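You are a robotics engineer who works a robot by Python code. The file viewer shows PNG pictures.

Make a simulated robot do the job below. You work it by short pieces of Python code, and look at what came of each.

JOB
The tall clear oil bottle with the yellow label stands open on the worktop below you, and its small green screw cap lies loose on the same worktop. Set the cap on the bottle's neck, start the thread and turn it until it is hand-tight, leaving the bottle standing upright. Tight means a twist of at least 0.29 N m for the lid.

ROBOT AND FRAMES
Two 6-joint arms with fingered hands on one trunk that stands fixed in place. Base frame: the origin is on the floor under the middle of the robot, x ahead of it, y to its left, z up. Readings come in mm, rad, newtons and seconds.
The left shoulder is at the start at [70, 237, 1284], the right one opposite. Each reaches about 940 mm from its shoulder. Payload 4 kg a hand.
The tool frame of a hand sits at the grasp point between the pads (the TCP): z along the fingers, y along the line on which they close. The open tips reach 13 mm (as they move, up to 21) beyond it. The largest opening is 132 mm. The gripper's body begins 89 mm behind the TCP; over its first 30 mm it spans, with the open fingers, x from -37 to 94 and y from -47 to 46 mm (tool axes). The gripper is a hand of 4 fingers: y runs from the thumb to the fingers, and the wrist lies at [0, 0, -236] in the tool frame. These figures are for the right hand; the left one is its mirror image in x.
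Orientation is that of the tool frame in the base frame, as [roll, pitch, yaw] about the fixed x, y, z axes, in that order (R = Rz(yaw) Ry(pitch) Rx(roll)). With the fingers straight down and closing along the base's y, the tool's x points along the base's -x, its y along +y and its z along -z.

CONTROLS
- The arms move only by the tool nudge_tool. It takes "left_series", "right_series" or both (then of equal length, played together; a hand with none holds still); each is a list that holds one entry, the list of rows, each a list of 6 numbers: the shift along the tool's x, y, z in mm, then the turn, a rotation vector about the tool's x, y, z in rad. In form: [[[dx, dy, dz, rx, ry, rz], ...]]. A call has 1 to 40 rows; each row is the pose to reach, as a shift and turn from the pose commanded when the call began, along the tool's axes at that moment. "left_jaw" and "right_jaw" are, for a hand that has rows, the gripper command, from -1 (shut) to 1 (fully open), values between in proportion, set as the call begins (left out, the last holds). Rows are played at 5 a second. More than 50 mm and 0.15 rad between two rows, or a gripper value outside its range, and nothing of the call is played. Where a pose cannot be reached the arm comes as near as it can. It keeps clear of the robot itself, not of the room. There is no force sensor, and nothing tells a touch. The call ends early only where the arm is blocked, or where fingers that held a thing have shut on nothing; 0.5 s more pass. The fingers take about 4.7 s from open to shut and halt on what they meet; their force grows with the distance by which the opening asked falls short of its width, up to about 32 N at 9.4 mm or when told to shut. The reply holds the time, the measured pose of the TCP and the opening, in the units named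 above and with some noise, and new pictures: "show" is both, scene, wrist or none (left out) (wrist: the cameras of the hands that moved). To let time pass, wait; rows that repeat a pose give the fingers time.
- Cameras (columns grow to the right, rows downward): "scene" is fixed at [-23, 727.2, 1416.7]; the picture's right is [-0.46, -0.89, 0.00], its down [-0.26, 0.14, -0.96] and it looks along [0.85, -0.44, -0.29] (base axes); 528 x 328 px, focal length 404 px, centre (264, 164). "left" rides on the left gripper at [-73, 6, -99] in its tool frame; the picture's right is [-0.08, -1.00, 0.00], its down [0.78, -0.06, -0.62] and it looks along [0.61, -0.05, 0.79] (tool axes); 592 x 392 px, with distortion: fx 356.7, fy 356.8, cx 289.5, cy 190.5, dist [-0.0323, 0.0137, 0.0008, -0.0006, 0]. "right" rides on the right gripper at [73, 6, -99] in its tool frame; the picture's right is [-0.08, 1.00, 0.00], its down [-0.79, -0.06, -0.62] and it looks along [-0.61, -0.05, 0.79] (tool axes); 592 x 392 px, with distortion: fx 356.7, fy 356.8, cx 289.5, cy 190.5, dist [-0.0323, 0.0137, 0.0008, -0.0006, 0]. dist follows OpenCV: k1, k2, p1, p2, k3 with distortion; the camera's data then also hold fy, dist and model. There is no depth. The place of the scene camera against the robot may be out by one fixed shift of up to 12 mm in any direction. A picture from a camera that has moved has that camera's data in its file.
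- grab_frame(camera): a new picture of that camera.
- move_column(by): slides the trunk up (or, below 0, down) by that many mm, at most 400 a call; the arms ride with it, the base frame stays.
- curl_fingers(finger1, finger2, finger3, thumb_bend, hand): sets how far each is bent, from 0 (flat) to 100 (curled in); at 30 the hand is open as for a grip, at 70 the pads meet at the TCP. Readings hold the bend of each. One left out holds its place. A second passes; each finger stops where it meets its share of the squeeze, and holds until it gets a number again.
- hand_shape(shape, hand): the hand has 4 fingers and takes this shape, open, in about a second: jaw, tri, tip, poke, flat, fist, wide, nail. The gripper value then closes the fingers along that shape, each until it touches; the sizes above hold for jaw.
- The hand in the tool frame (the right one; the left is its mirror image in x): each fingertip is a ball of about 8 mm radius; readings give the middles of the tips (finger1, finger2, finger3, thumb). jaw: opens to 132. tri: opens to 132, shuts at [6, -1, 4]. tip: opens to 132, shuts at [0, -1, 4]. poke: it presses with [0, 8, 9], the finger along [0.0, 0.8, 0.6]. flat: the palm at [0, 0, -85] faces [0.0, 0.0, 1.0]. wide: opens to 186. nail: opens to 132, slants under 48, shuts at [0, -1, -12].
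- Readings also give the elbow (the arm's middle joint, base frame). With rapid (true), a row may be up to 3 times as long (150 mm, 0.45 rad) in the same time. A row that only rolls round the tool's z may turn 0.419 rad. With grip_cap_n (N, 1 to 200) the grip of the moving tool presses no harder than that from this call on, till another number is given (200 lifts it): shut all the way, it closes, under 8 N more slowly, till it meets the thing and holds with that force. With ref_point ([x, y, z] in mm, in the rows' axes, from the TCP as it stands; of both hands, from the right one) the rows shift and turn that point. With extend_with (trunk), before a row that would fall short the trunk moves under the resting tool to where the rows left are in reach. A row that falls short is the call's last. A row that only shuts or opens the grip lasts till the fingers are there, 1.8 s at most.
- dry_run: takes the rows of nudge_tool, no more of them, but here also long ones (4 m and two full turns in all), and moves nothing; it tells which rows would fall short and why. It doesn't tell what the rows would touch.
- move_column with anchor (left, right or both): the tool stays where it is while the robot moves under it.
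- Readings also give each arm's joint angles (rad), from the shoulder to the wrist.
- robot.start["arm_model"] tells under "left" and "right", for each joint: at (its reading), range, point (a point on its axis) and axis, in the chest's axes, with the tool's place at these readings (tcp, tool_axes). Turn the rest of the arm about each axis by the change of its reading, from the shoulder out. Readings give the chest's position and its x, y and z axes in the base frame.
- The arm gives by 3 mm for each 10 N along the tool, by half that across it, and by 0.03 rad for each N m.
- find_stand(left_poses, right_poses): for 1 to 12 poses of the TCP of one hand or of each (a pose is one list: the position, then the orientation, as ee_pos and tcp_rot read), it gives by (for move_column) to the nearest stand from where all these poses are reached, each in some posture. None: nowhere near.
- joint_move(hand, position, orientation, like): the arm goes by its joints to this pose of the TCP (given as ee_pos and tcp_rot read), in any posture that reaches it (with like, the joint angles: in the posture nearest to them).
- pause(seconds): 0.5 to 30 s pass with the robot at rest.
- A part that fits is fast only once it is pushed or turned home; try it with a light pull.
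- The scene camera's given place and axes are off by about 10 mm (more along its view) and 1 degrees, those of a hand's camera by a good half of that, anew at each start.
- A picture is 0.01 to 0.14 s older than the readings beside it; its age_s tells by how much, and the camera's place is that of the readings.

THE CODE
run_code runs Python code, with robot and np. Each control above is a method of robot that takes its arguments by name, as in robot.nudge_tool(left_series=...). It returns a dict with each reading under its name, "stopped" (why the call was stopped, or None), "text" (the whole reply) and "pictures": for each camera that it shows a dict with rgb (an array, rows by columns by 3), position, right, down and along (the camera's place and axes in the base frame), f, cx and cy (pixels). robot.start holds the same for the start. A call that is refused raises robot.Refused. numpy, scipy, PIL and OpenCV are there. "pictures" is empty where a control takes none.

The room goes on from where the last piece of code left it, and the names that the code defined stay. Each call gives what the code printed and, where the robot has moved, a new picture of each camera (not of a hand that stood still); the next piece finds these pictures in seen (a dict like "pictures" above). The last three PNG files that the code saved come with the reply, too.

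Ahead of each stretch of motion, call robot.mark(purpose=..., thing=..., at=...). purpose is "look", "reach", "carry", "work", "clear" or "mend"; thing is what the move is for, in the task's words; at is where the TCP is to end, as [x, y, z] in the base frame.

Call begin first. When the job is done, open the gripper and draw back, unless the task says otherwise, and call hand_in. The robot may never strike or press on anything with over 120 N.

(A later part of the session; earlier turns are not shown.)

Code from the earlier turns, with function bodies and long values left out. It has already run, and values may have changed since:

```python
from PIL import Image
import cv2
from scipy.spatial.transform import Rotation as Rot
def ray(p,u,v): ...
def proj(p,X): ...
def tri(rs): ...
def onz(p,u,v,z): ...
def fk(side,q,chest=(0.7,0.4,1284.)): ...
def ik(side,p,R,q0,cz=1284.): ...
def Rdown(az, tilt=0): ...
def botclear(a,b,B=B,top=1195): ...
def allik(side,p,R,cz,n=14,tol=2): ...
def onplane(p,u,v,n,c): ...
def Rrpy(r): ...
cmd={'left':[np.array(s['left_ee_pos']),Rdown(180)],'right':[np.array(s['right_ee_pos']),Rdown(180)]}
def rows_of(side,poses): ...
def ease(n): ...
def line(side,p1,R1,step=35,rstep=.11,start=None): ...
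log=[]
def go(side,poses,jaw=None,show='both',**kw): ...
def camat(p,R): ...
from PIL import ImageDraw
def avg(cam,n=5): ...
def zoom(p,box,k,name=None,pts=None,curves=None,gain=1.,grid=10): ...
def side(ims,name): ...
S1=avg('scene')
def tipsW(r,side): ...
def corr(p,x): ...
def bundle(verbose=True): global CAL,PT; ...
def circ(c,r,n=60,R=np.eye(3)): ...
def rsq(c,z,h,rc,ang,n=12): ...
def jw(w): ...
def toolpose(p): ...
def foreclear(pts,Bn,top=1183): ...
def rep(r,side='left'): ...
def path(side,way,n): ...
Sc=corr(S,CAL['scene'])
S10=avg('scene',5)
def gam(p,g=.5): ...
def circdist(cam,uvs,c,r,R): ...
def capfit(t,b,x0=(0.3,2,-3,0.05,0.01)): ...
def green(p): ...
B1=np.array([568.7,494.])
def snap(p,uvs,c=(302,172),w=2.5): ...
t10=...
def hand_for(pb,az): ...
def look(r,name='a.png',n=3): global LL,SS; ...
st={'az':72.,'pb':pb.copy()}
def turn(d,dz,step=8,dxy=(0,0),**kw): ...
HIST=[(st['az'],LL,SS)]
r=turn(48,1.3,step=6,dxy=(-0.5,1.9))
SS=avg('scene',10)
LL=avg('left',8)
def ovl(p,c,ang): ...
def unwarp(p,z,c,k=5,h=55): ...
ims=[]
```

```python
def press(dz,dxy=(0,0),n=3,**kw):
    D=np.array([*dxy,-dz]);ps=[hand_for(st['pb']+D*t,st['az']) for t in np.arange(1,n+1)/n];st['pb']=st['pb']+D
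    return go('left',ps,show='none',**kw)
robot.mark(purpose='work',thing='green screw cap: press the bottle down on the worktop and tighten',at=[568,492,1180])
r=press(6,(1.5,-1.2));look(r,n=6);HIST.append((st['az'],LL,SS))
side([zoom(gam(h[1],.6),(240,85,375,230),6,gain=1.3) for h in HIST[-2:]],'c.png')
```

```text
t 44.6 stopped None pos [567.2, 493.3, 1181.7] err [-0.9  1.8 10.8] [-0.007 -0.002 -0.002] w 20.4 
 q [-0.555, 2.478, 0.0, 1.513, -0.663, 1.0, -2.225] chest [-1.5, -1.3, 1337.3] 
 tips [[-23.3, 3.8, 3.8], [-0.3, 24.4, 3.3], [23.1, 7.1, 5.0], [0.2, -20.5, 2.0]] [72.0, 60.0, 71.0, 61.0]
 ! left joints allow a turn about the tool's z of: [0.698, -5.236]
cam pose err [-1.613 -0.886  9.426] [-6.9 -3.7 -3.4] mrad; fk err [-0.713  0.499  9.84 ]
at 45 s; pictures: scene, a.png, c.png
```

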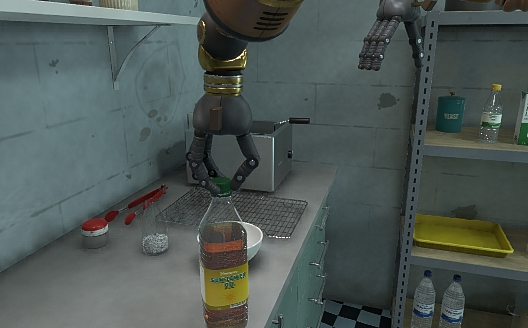

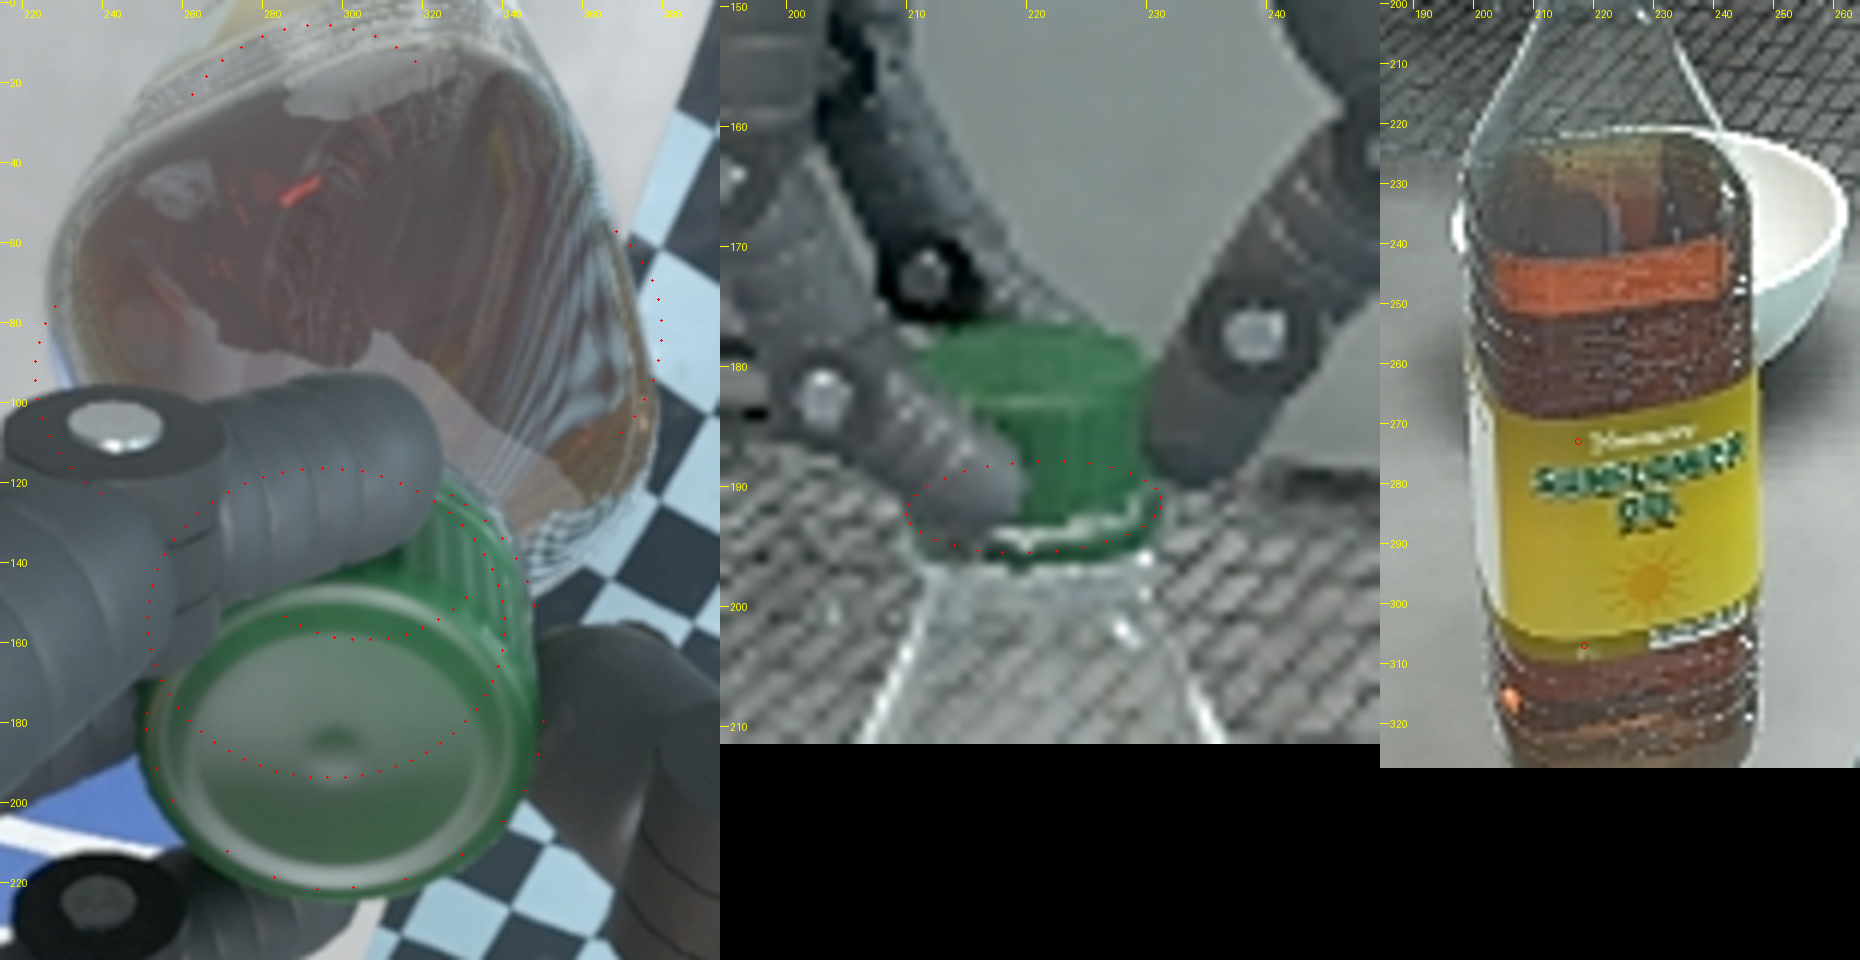

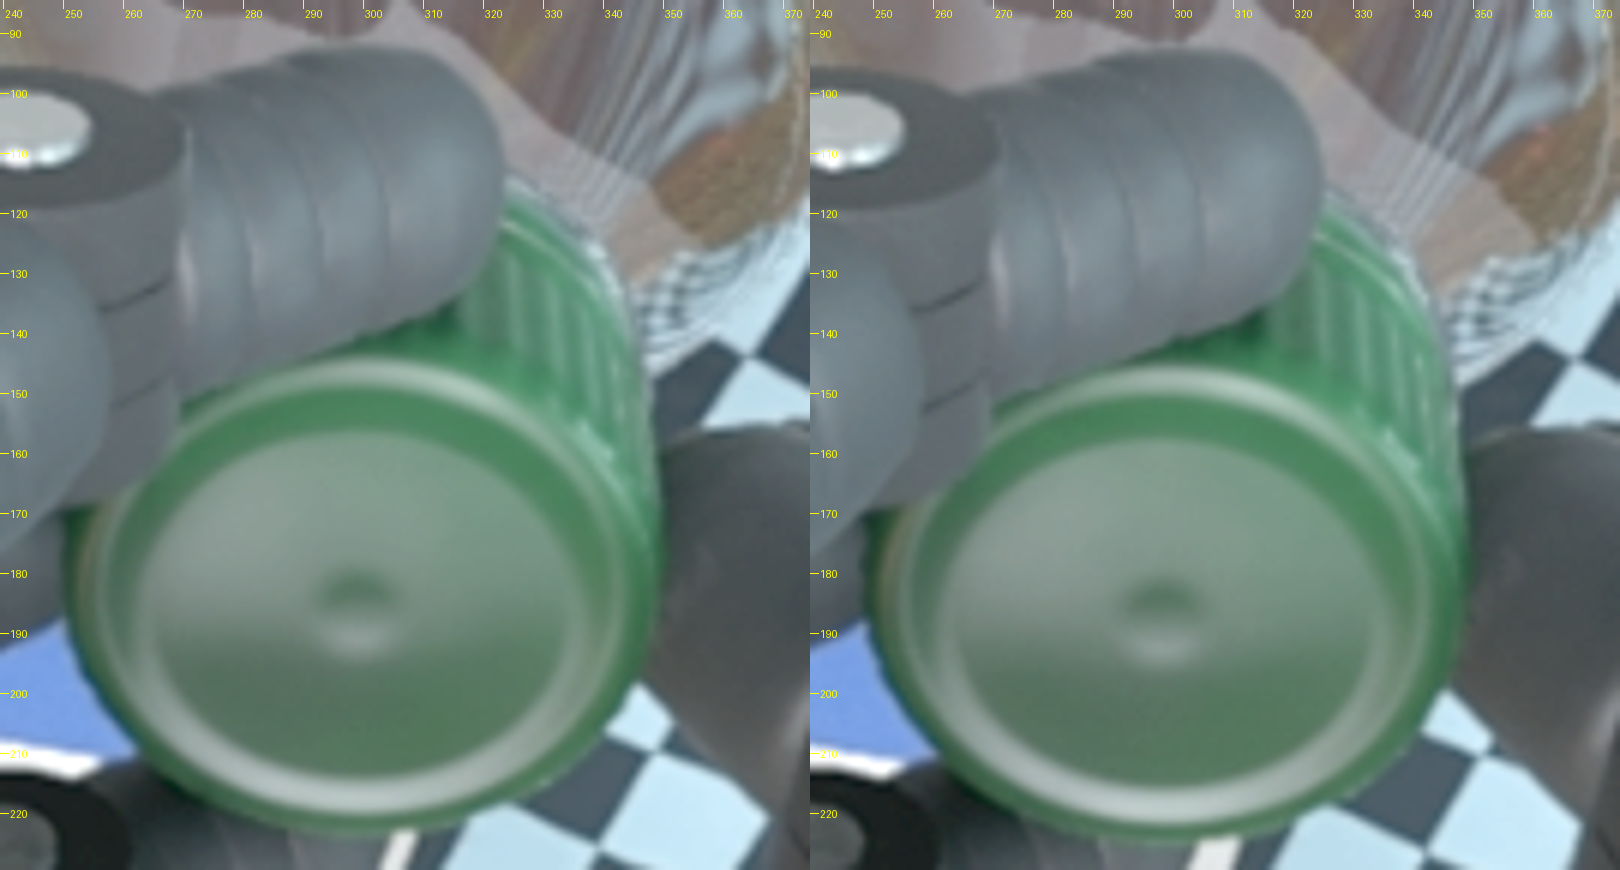

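```python
pb=st['pb']+[0,0,-4.5];az=st['az']
ps=[hand_for(st['pb']+[0,0,-2.5],az),hand_for(pb,az),hand_for(pb,az-7),hand_for(pb,az-14)]
st['pb']=pb;st['az']=az-14
r=go('left',ps,show='both');look(r,n=6);HIST.append((st['az'],LL,SS))
side([zoom(gam(h,.6),(240,85,375,230),5,gain=1.3) for h in (HIST[-2][1],r['pictures']['left'],LL)],'c.png')
side([zoom(h,(192,255,255,320),10,gain=1.3) for h in (HIST[-2][2],r['pictures']['scene'],SS)],'b.png')
```

```text
t 45.9 stopped None pos [568.5, 491.9, 1181.5] err [ 0.8  0.  15.1] [-0.013  0.001 -0.011] w 21.3 
 q [-0.557, 2.473, 0.0, 1.51, -0.654, 0.997, -2.47] chest [-2.9, -2.8, 1336.2] 
 tips [[-22.6, 3.5, 3.4], [0.1, 26.4, 3.2], [23.2, 5.1, 4.4], [0.2, -20.5, 2.0]] [72.0, 59.0, 71.0, 61.0]
 ! left joints allow a turn about the tool's z of: [0.524, -5.411]
cam pose err [ 1.329 -1.853 13.51 ] [-13.2   2.5 -14.2] mrad; fk err [-1.055 -1.588 11.975]
at 46 s; pictures: scene, left, a.png, b.png
```

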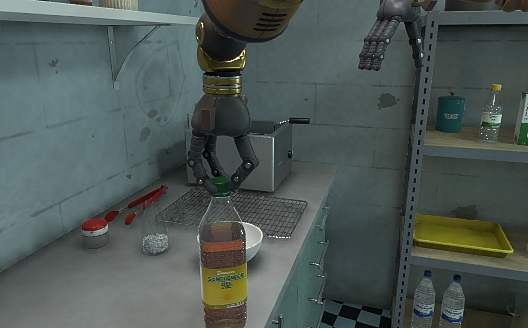

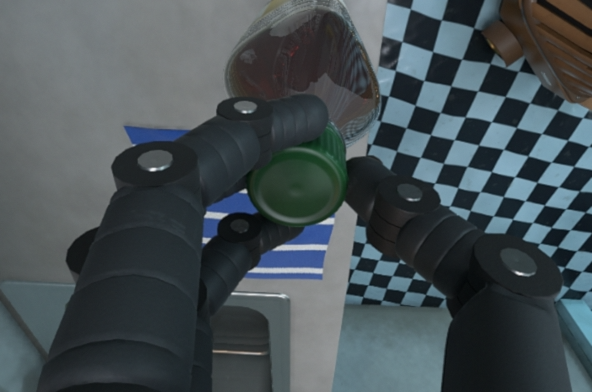

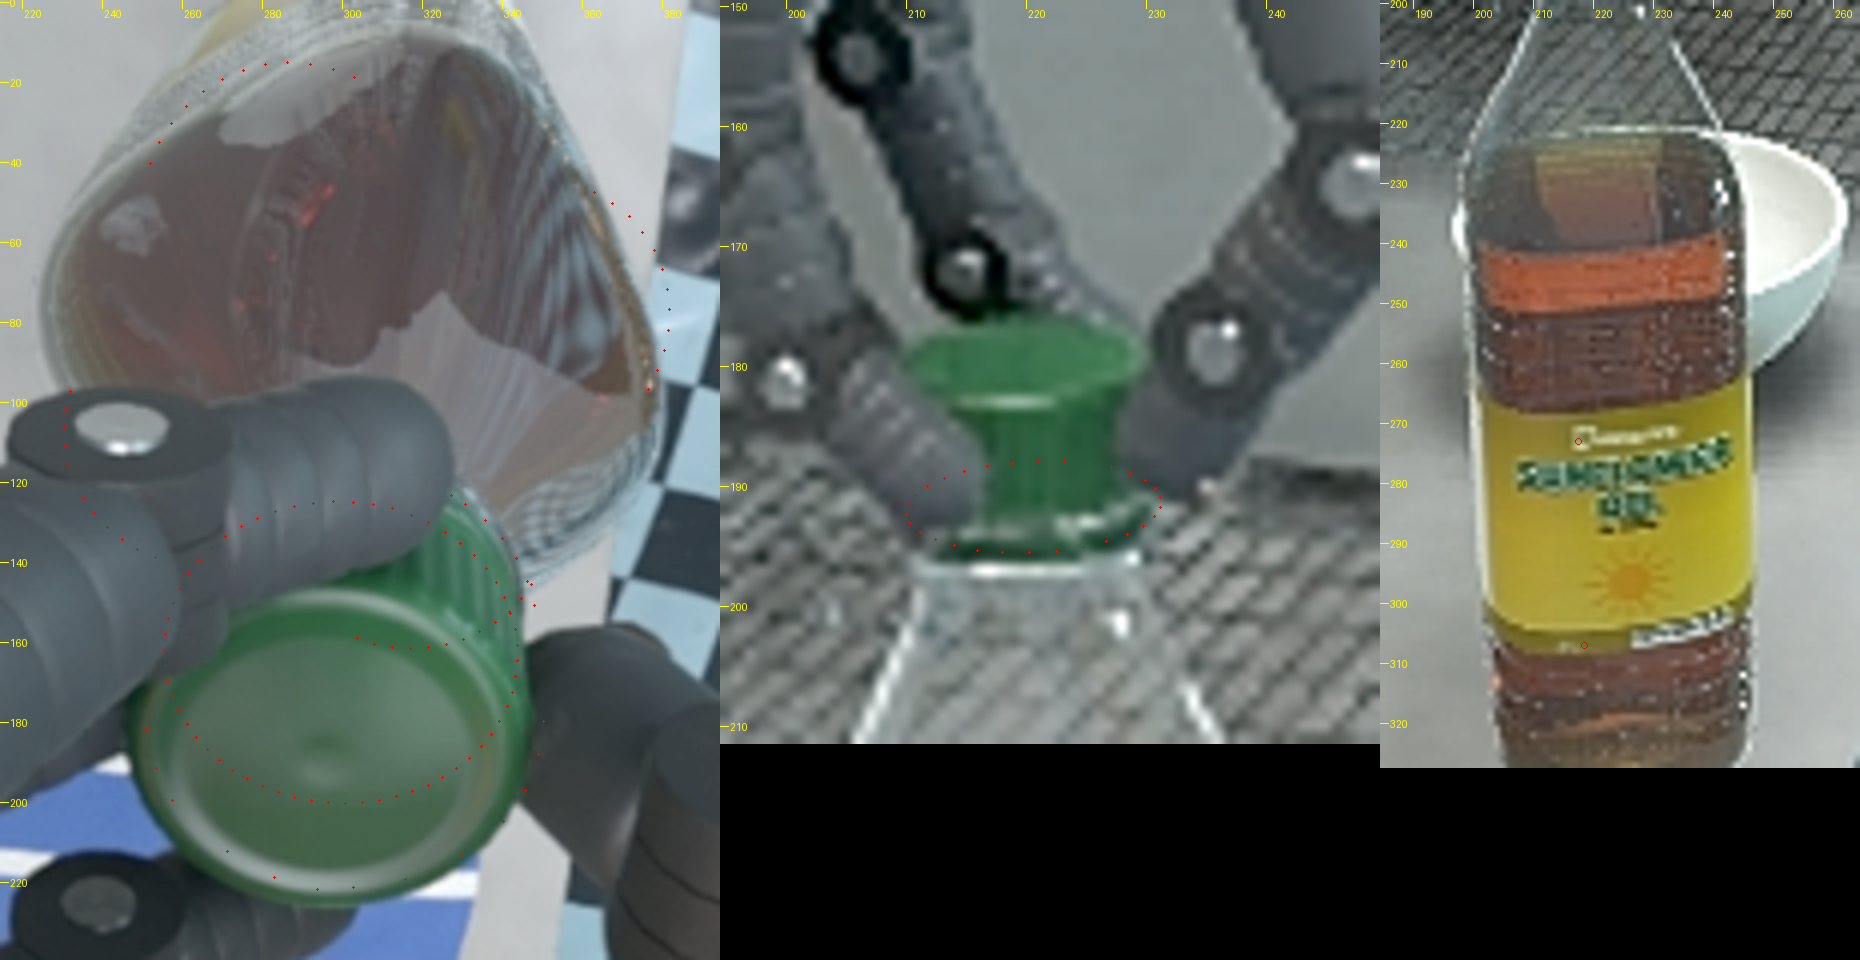

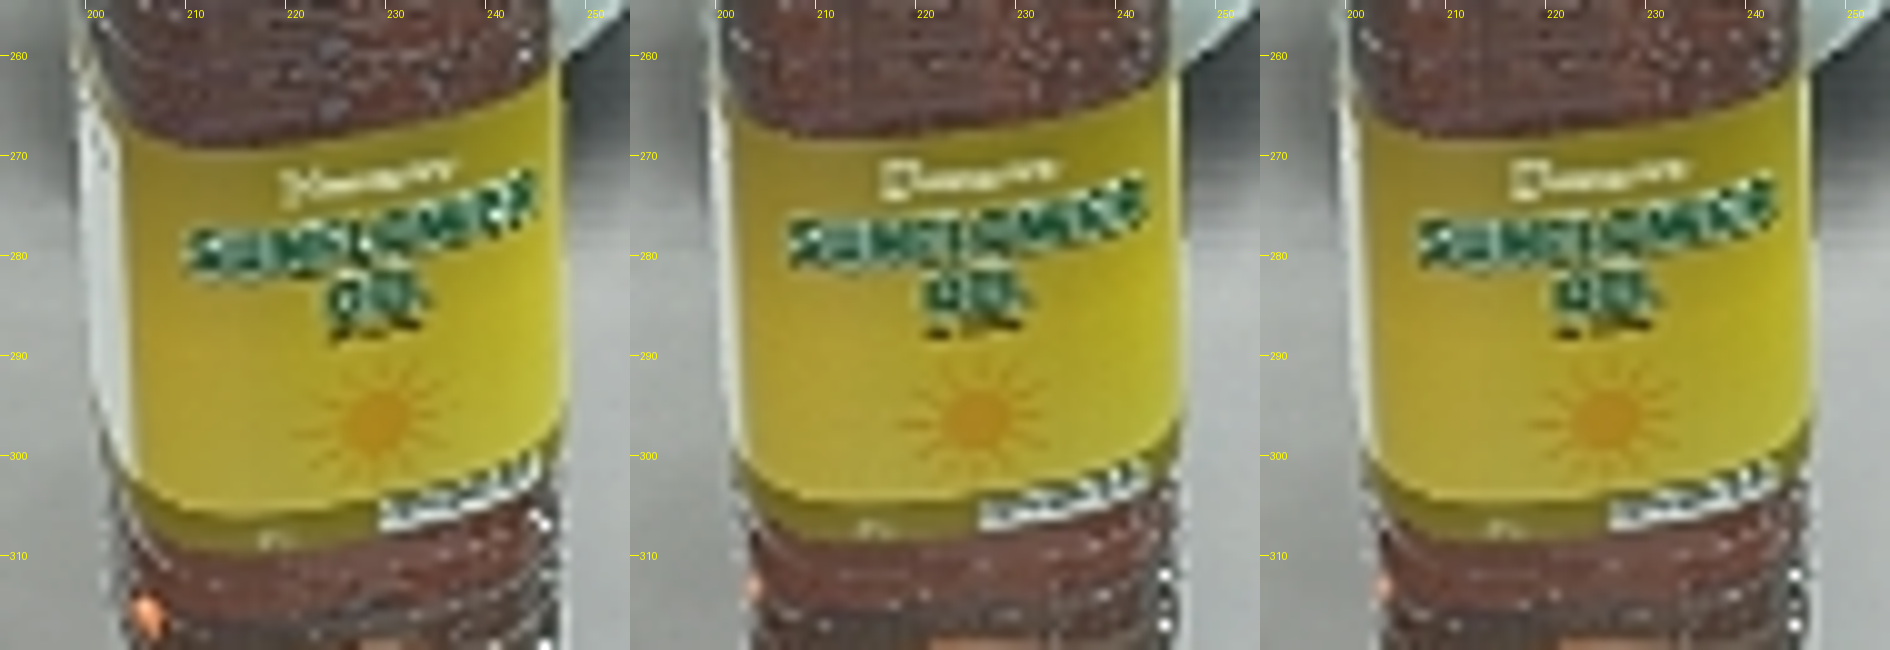

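```python
cm=[(72,[567.7,493.7,1175]),(72,[568.4,492.75,1169.02]),(-48,[568.4,492.75,1167.8]),(-168,[568.4,492.75,1164.8]),(-216,[567.9,494.65,1163.5]),(-216,[569.4,493.45,1157.5]),(-230,[569.4,493.45,1153.0])]
for (az,pb_),r_ in zip(cm,log[-7:]):
    p_,R_=hand_for(pb_,az);q,e,_=ik('left',p_,R_,r_['left_joint angles'],1337)
    Rf=fk('left',r_['left_joint angles'])[1];Ch=np.array(r_['chest axes']).T
    print(az,(np.array(r_['left_joint angles'])-q)*1000,'fk yaw',(Rot.from_matrix(R_.T@Ch@Rf).as_rotvec()*1000).round(1),'read',(Rot.from_matrix(R_.T@Rrpy(r_['left_tcp_rot'])).as_rotvec()*1000).round(1),'chest',(Rot.from_matrix(Ch).as_rotvec()*1000).round(1))
side([zoom(gam(h[1],.6),(295,105,360,185),7,gain=1.3) for h in HIST[-4:]],'c.png')
ims=[]
for (az,L_,S_),ang in zip(HIST[-3:],(-8,-9,-16.5)):
    im=unwarp(L_,1093,B1);d=ImageDraw.Draw(im)
    for x,y,_ in rsq([0,0],0,37.5,20,ang):d.ellipse([275+5*x-1,275-5*y-1,275+5*x+1,275-5*y+1],fill='red')
    ims.append(im)
side(ims,'b.png')
```

```text
72 [ 5.464 -7.534  0.     0.182 -2.855 -3.544 -4.494] fk yaw [-8.9 -0.7  2.1] read [-6.2 -3.1  0.7] chest [-0.   0.5 -0.1]
72 [ 5.163 -3.162  0.    -5.329  1.356  2.974 -3.653] fk yaw [-7.2 -0.1 -1. ] read [-6.2 -1.1  0.8] chest [-0.1 -0.1 -0.1]
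-48 [ 7.221 -5.378  0.    -1.387 -1.75   1.884  2.131] fk yaw [ 3.2  6.  -4.9] read [ 4.7  6.  -3.3] chest [ 0.4 -0.1 -0.1]
-168 [ 4.703  2.545  0.    -6.649  6.333  5.941  1.407] fk yaw [ 1.8 -4.4 -6.9] read [ 2.6 -2.9 -5.1] chest [ 0.4 -0.5 -0.1]
-216 [ 5.551  1.93   0.    -8.448  6.293  9.833  1.564] fk yaw [-1.7 -2.8 -8.2] read [-0.4 -1.8 -6.6] chest [ 0.8 -0.8 -0.1]
-216 [14.525  1.23   0.    -8.537  0.295 14.758  0.339] fk yaw [-8.5 -4.1 -4.3] read [-7.3 -2.  -1.6] chest [ 1.1 -1.9 -0.1]
-230 [ 17.756   6.806   0.    -10.42    2.305  18.28    9.905] fk yaw [-12.7   0.3 -12.4] read [-12.6   0.5 -10.8] chest [ 1.8 -1.8 -0.1]
at 46 s; pictures: c.png, b.png
```

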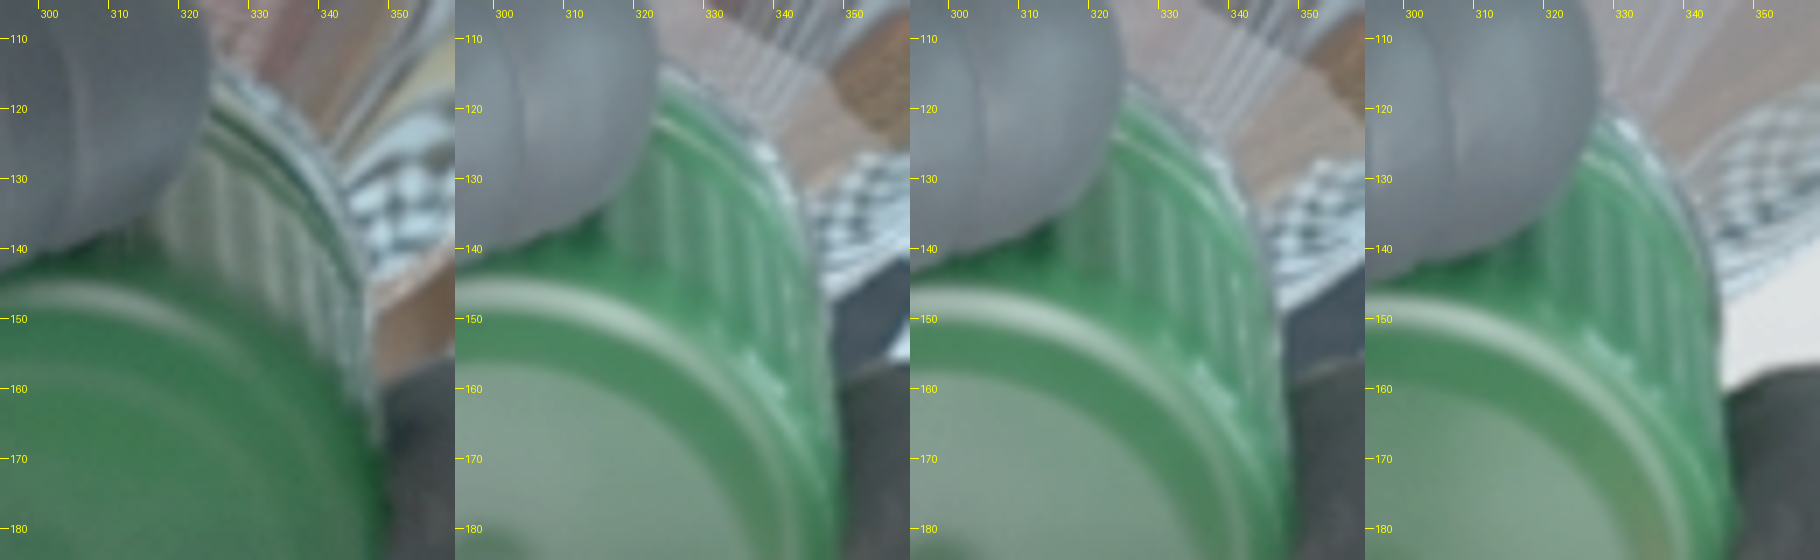

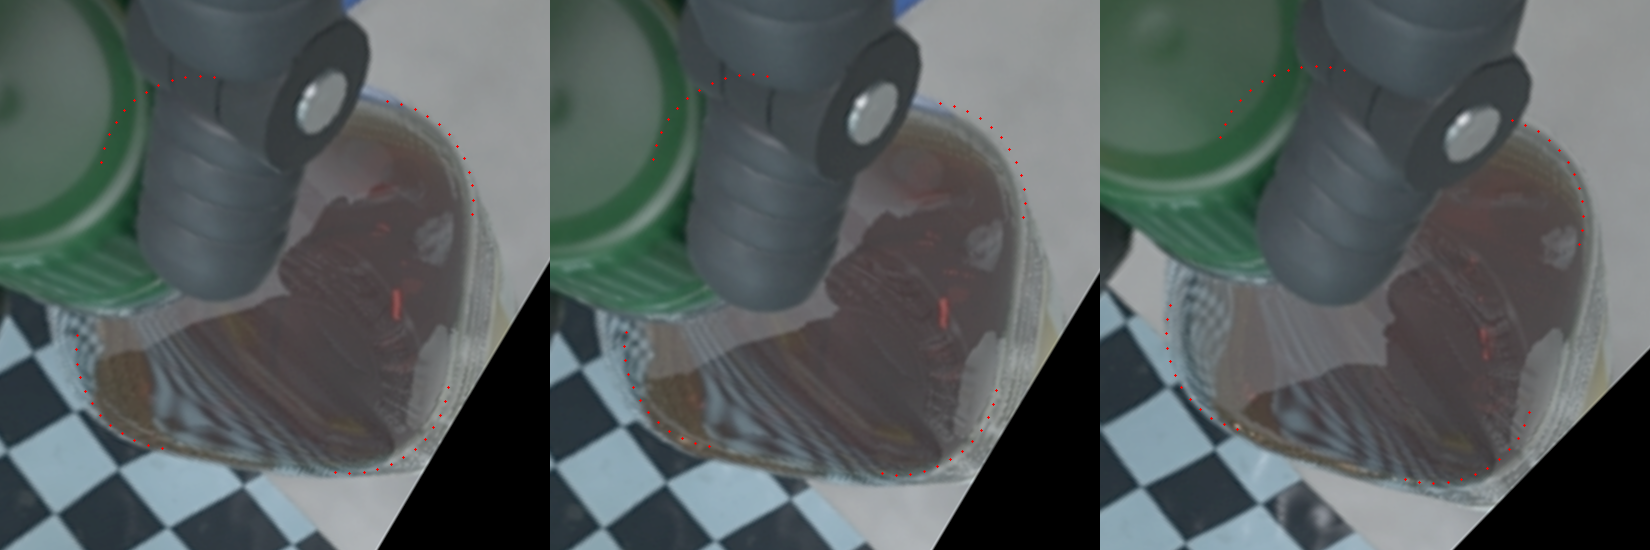

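```python
def lag(r_):
    p_,R_=cmd['left'];q,e,_=ik('left',p_,R_,r_['left_joint angles'],1337)
    Rf=fk('left',r_['left_joint angles'])[1];Ch=np.array(r_['chest axes']).T
    print('joint err',(np.array(r_['left_joint angles'])-q)*1000,'fk',(Rot.from_matrix(R_.T@Ch@Rf).as_rotvec()*1000).round(1))
D=np.array([-0.6,-0.6,-7.]);pb=st['pb']+D;az=st['az']
ps=[hand_for(st['pb']+D/2,az),hand_for(pb,az),hand_for(pb,az-8),hand_for(pb,az-16)]
st['pb']=pb;st['az']=az-16
r=go('left',ps,show='none');lag(r);look(r,n=6);HIST.append((st['az'],LL,SS))
side([zoom(gam(h[1],.6),(240,85,375,230),6,gain=1.3) for h in HIST[-2:]],'c.png')
side([zoom(h[2],(192,255,255,320),10,gain=1.3) for h in HIST[-2:]],'b.png')
```

```text
t 47.0 stopped None pos [566.0, 491.3, 1178.6] err [-0.7 -0.5 19.2] [-0.023  0.008 -0.013] w 21.7 
 q [-0.553, 2.459, 0.0, 1.517, -0.658, 0.988, -2.751] chest [-3.4, -4.8, 1338.0] 
 tips [[-22.8, 1.8, 3.1], [0.6, 26.9, 4.4], [23.2, 5.1, 4.4], [1.2, -19.7, 1.3]] [73.0, 59.0, 72.0, 61.0]
 ! left joints allow a turn about the tool's z of: [0.175, -5.76]
joint err [ 32.409   3.254   0.     -1.75  -11.84   16.701  20.505] fk [-24.2   5.6 -12.3]
cam pose err [-0.775 -1.735 18.503] [-27.2   6.6 -13. ] mrad; fk err [-1.704 -2.938 18.009]
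at 47 s; pictures: scene, left, a.png, c.png, b.png
```

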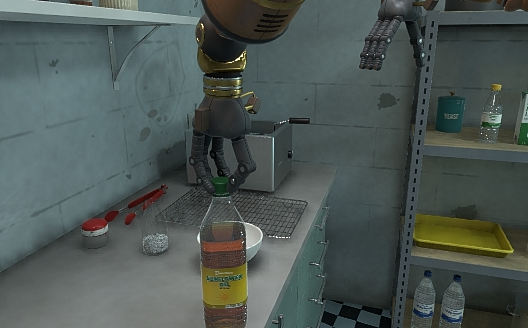

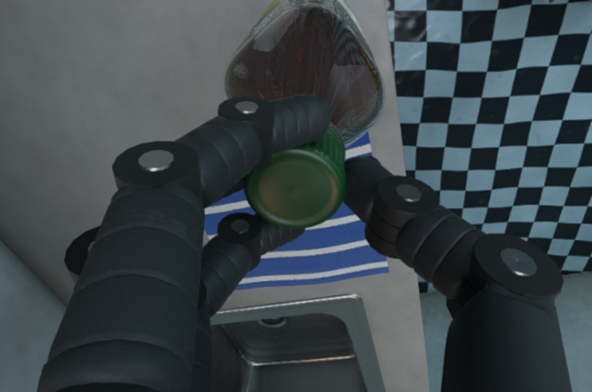

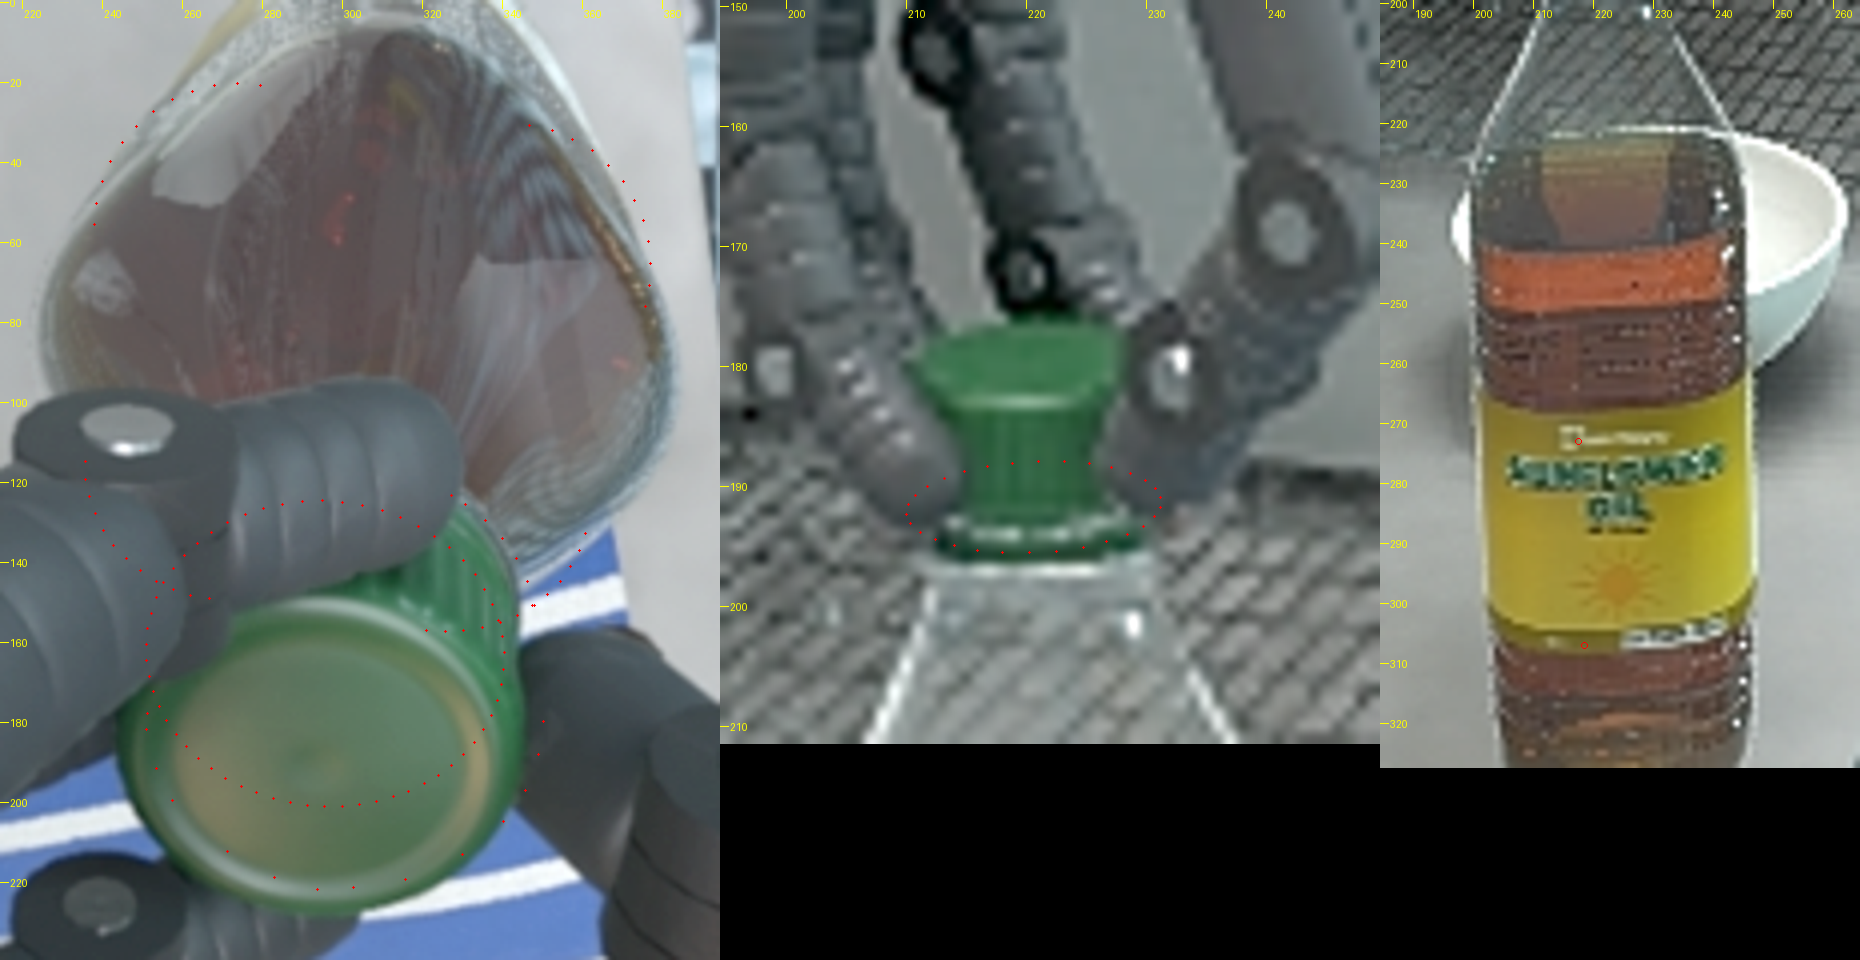

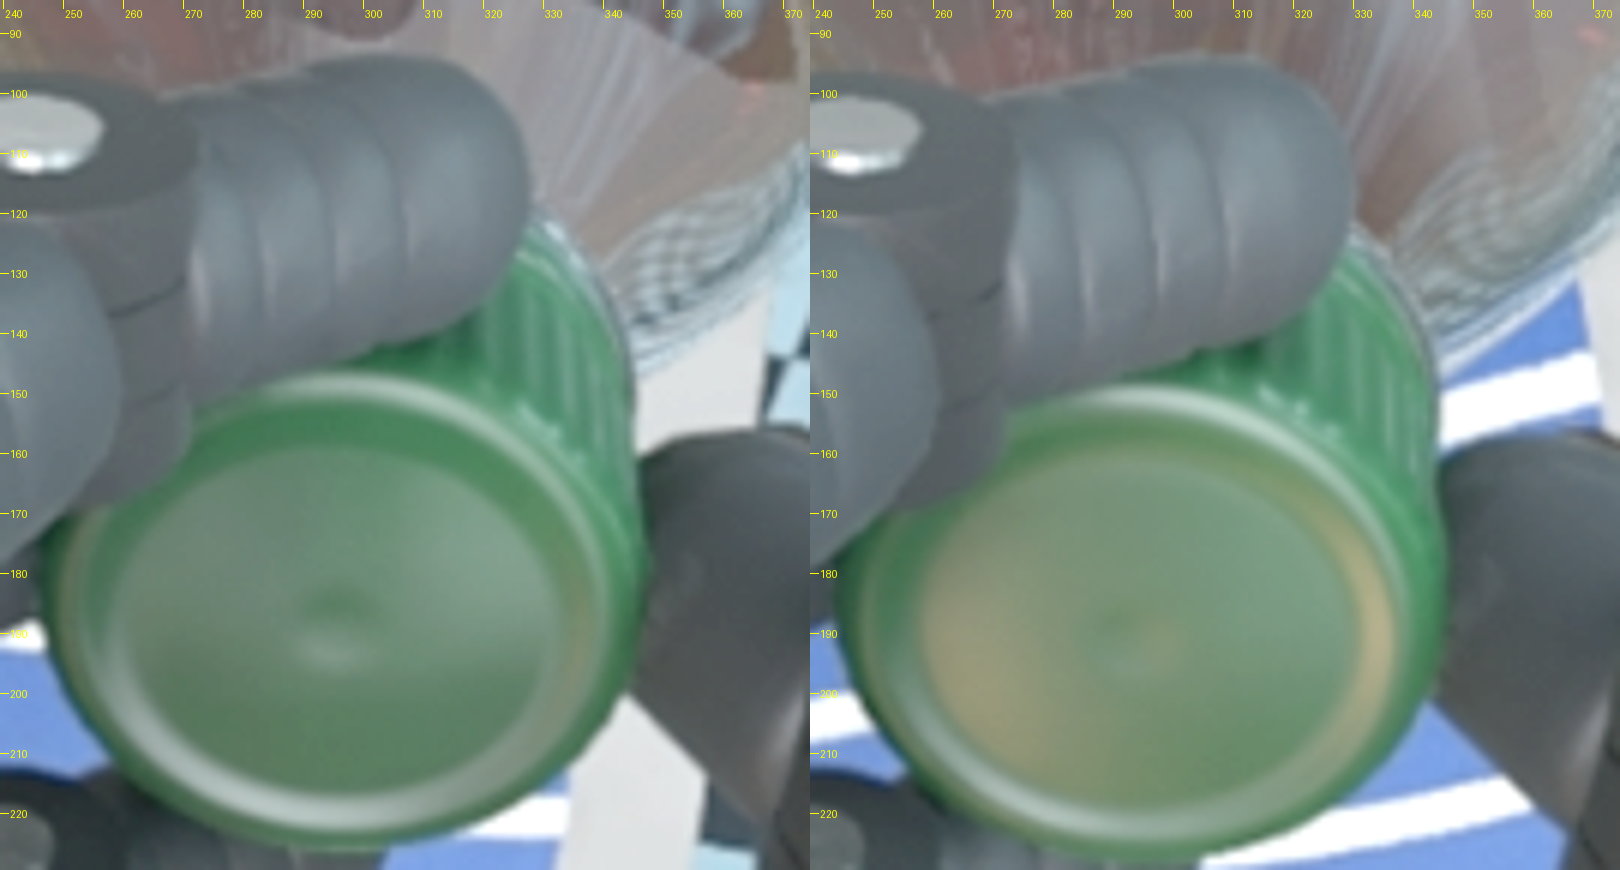

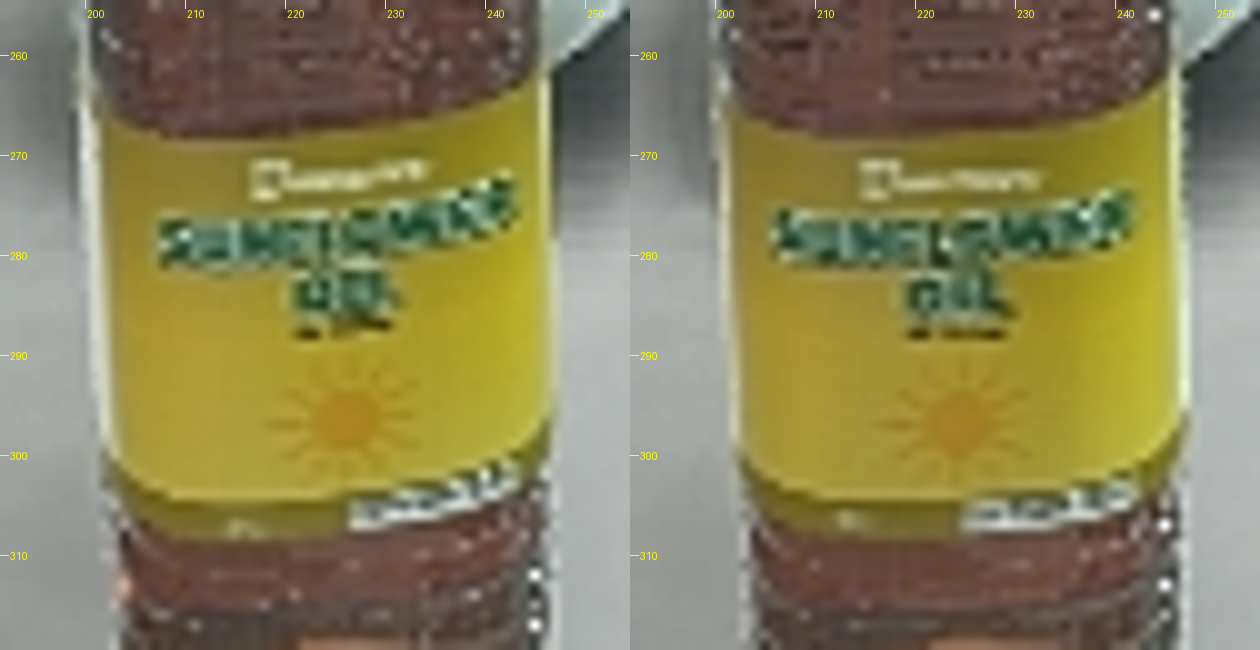

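```python
robot.mark(purpose='work',thing='green screw cap: light pull to check that it holds',at=[567,492,1186])
r=press(-30,(0.3,0.8),n=8);lag(r);look(r,n=4);HIST.append((st['az'],LL,SS))
```

```text
t 49.0 stopped None pos [570.0, 495.4, 1186.8] err [ 3.   2.8 -2.6] [-0.002 -0.     0.001] w 19.5 
 q [-0.543, 2.466, 0.0, 1.494, -0.634, 1.03, -2.786] chest [2.4, -0.0, 1337.3] 
 tips [[-22.5, 1.1, 1.9], [-0.5, 26.4, 4.6], [23.1, 6.9, 5.6], [-0.1, -20.1, 1.9]] [73.0, 59.0, 70.0, 62.0]
 ! left joints allow a turn about the tool's z of: [0.175, -5.76]
joint err [-3.356 -1.387  0.    -3.535 -4.153 -4.467 -2.429] fk [-3.7  1.9  2. ]
cam pose err [ 2.02   1.378 -3.231] [-3.   1.   1.5] mrad; fk err [ 2.984  1.726 -0.689]
at 49 s; pictures: scene, right, left, a.png
```

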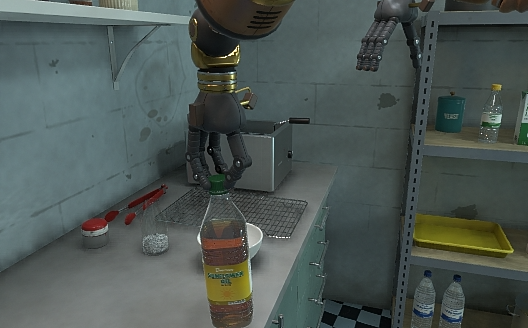

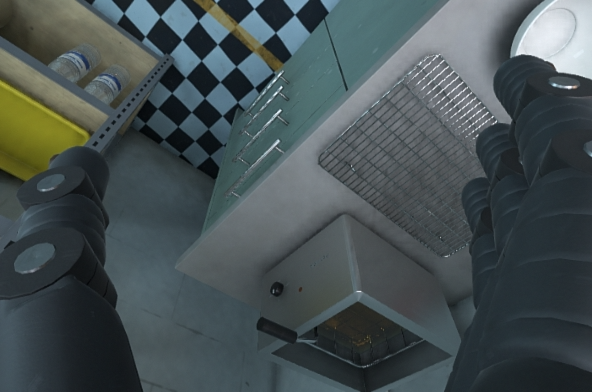

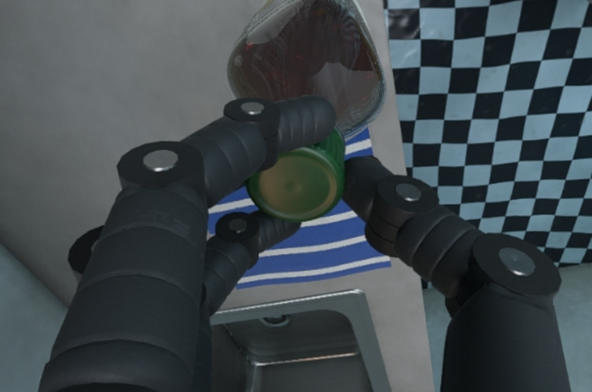

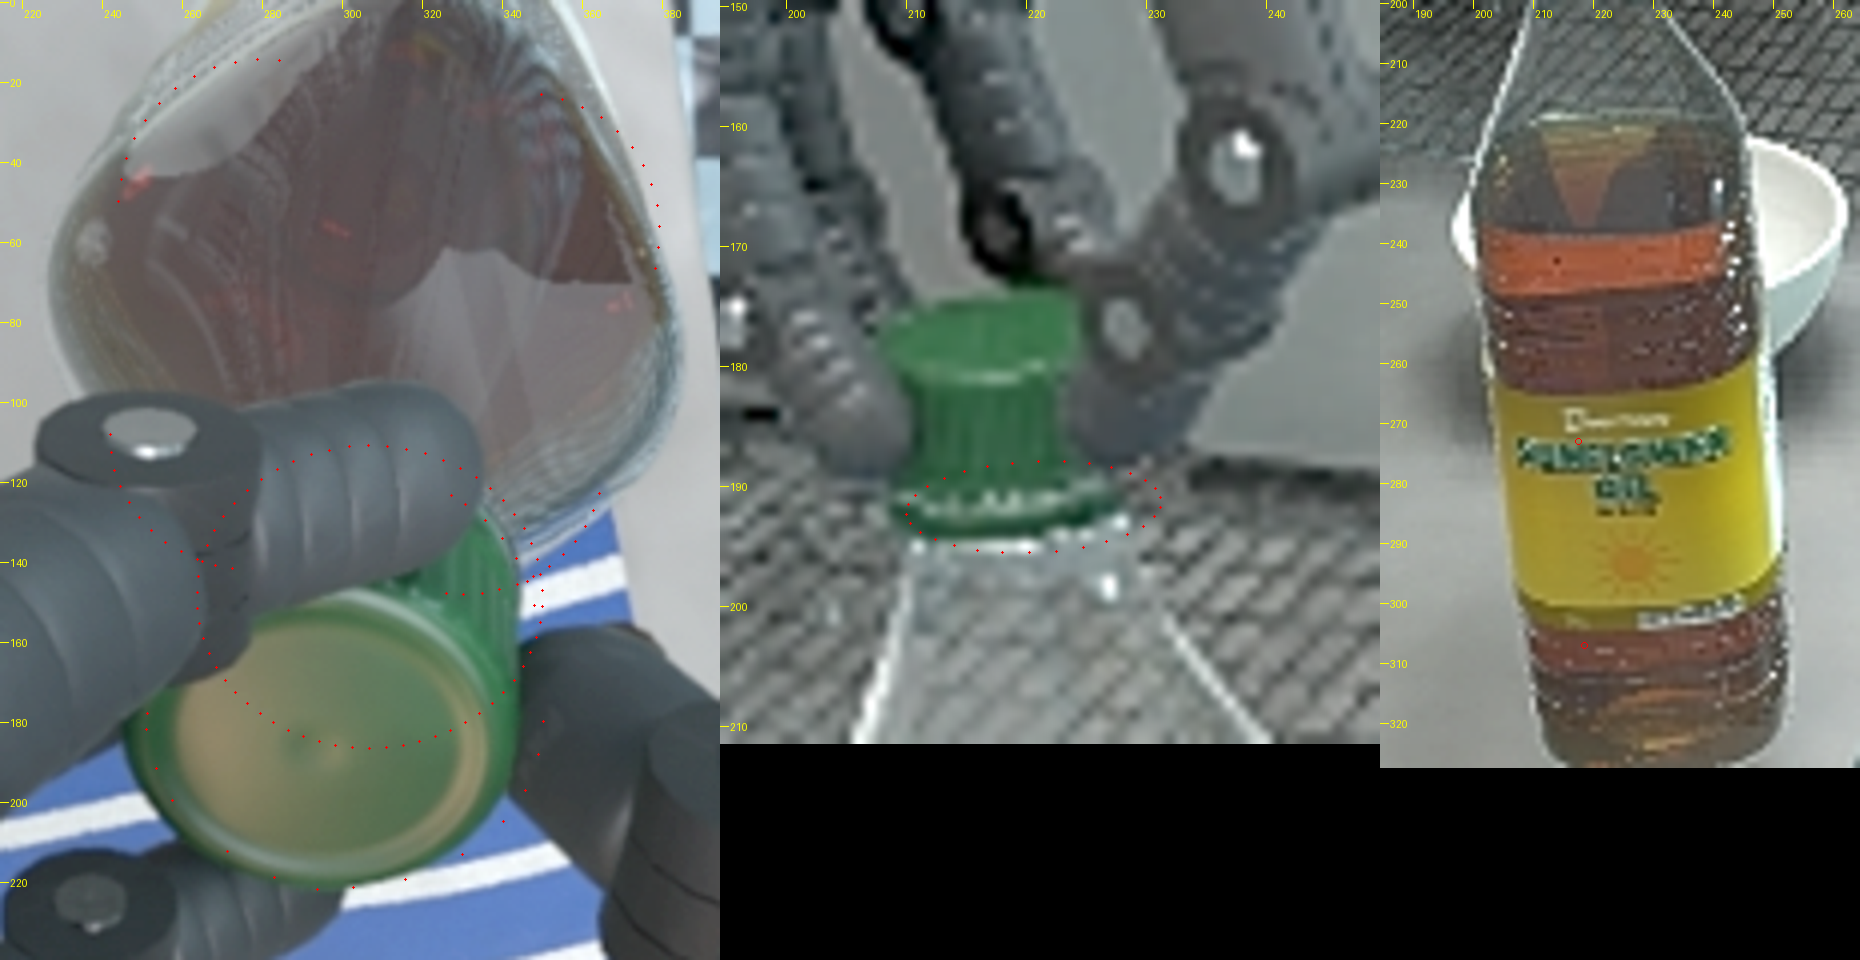

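```python
capR=Rot.from_rotvec(np.radians([3.8,-1,0])).as_matrix();capB=np.array([0,3.2,13.5])
way=[hand_for([564,501,1180],-239),hand_for([542,533,1179],-205),hand_for([540.5,535,1168.5],-203)]
ps=path('left',way,13)
t=robot.dry_run(left_series=[rows_of('left',ps)])['text'];print(t)
print(max(Rot.from_matrix(a[1].T@b[1]).magnitude() for a,b in zip(ps,ps[1:])))
if t.startswith('every'):
    robot.mark(purpose='carry',thing='capped oil bottle back to its place',at=[float(v) for v in way[-1][0].round()])
    r=go('left',ps,show='none');lag(r)
    LL=avg('left',3);SS=avg('scene',6);print(toolpose(LL)[0]-cmd['left'][0])
    def ovl(p,c,ang):return zoom(p,(168,170,243,328),6,gain=1.4,curves=[proj(Sc,rsq(c,z,37.5,20,ang,6)) for z in (1093,1043,968)]+[proj(Sc,circ([*c,1166],17.5,30))])
    side([ovl(S1,PT['ring'][:2],22),ovl(SS,[541,536],22),zoom(gam(LL,.7),(215,0,395,240),4,gain=1.2,grid=20,curves=[t10,proj(corr(LL,CAL['left']),rsq([541,536],1093,37.5,20,22))])],'a.png')
```

```text
every row is in reach
left fingertips at the last pose, as now bent (base frame): [[561.0, 524.0, 1180.0], [550.0, 557.0, 1179.0], [521.0, 548.0, 1178.0], [532.0, 514.0, 1179.0]]
0.10996005714421087
t 52.1 stopped None pos [540.1, 531.7, 1183.1] err [1.  0.6 1.3] [-0.001 -0.002 -0.001] w 19.2 
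 q [-0.496, 2.382, 0.0, 1.525, -0.819, 1.096, -1.97] chest [1.0, -0.0, 1337.6] 
 tips [[-22.8, 0.1, 3.4], [-0.5, 26.4, 4.6], [23.1, 6.9, 5.6], [-0.1, -20.1, 1.9]] [74.0, 59.0, 71.0, 62.0]
 ! left joints allow a turn about the tool's z of: [1.047, -4.887]
joint err [ 3.355 -1.245  0.    -2.217 -0.417  3.346  1.203] fk [-0.1 -0.9 -3.1]
[ 1.811 -0.095  0.232]
at 52 s; pictures: scene, left, a.png
```

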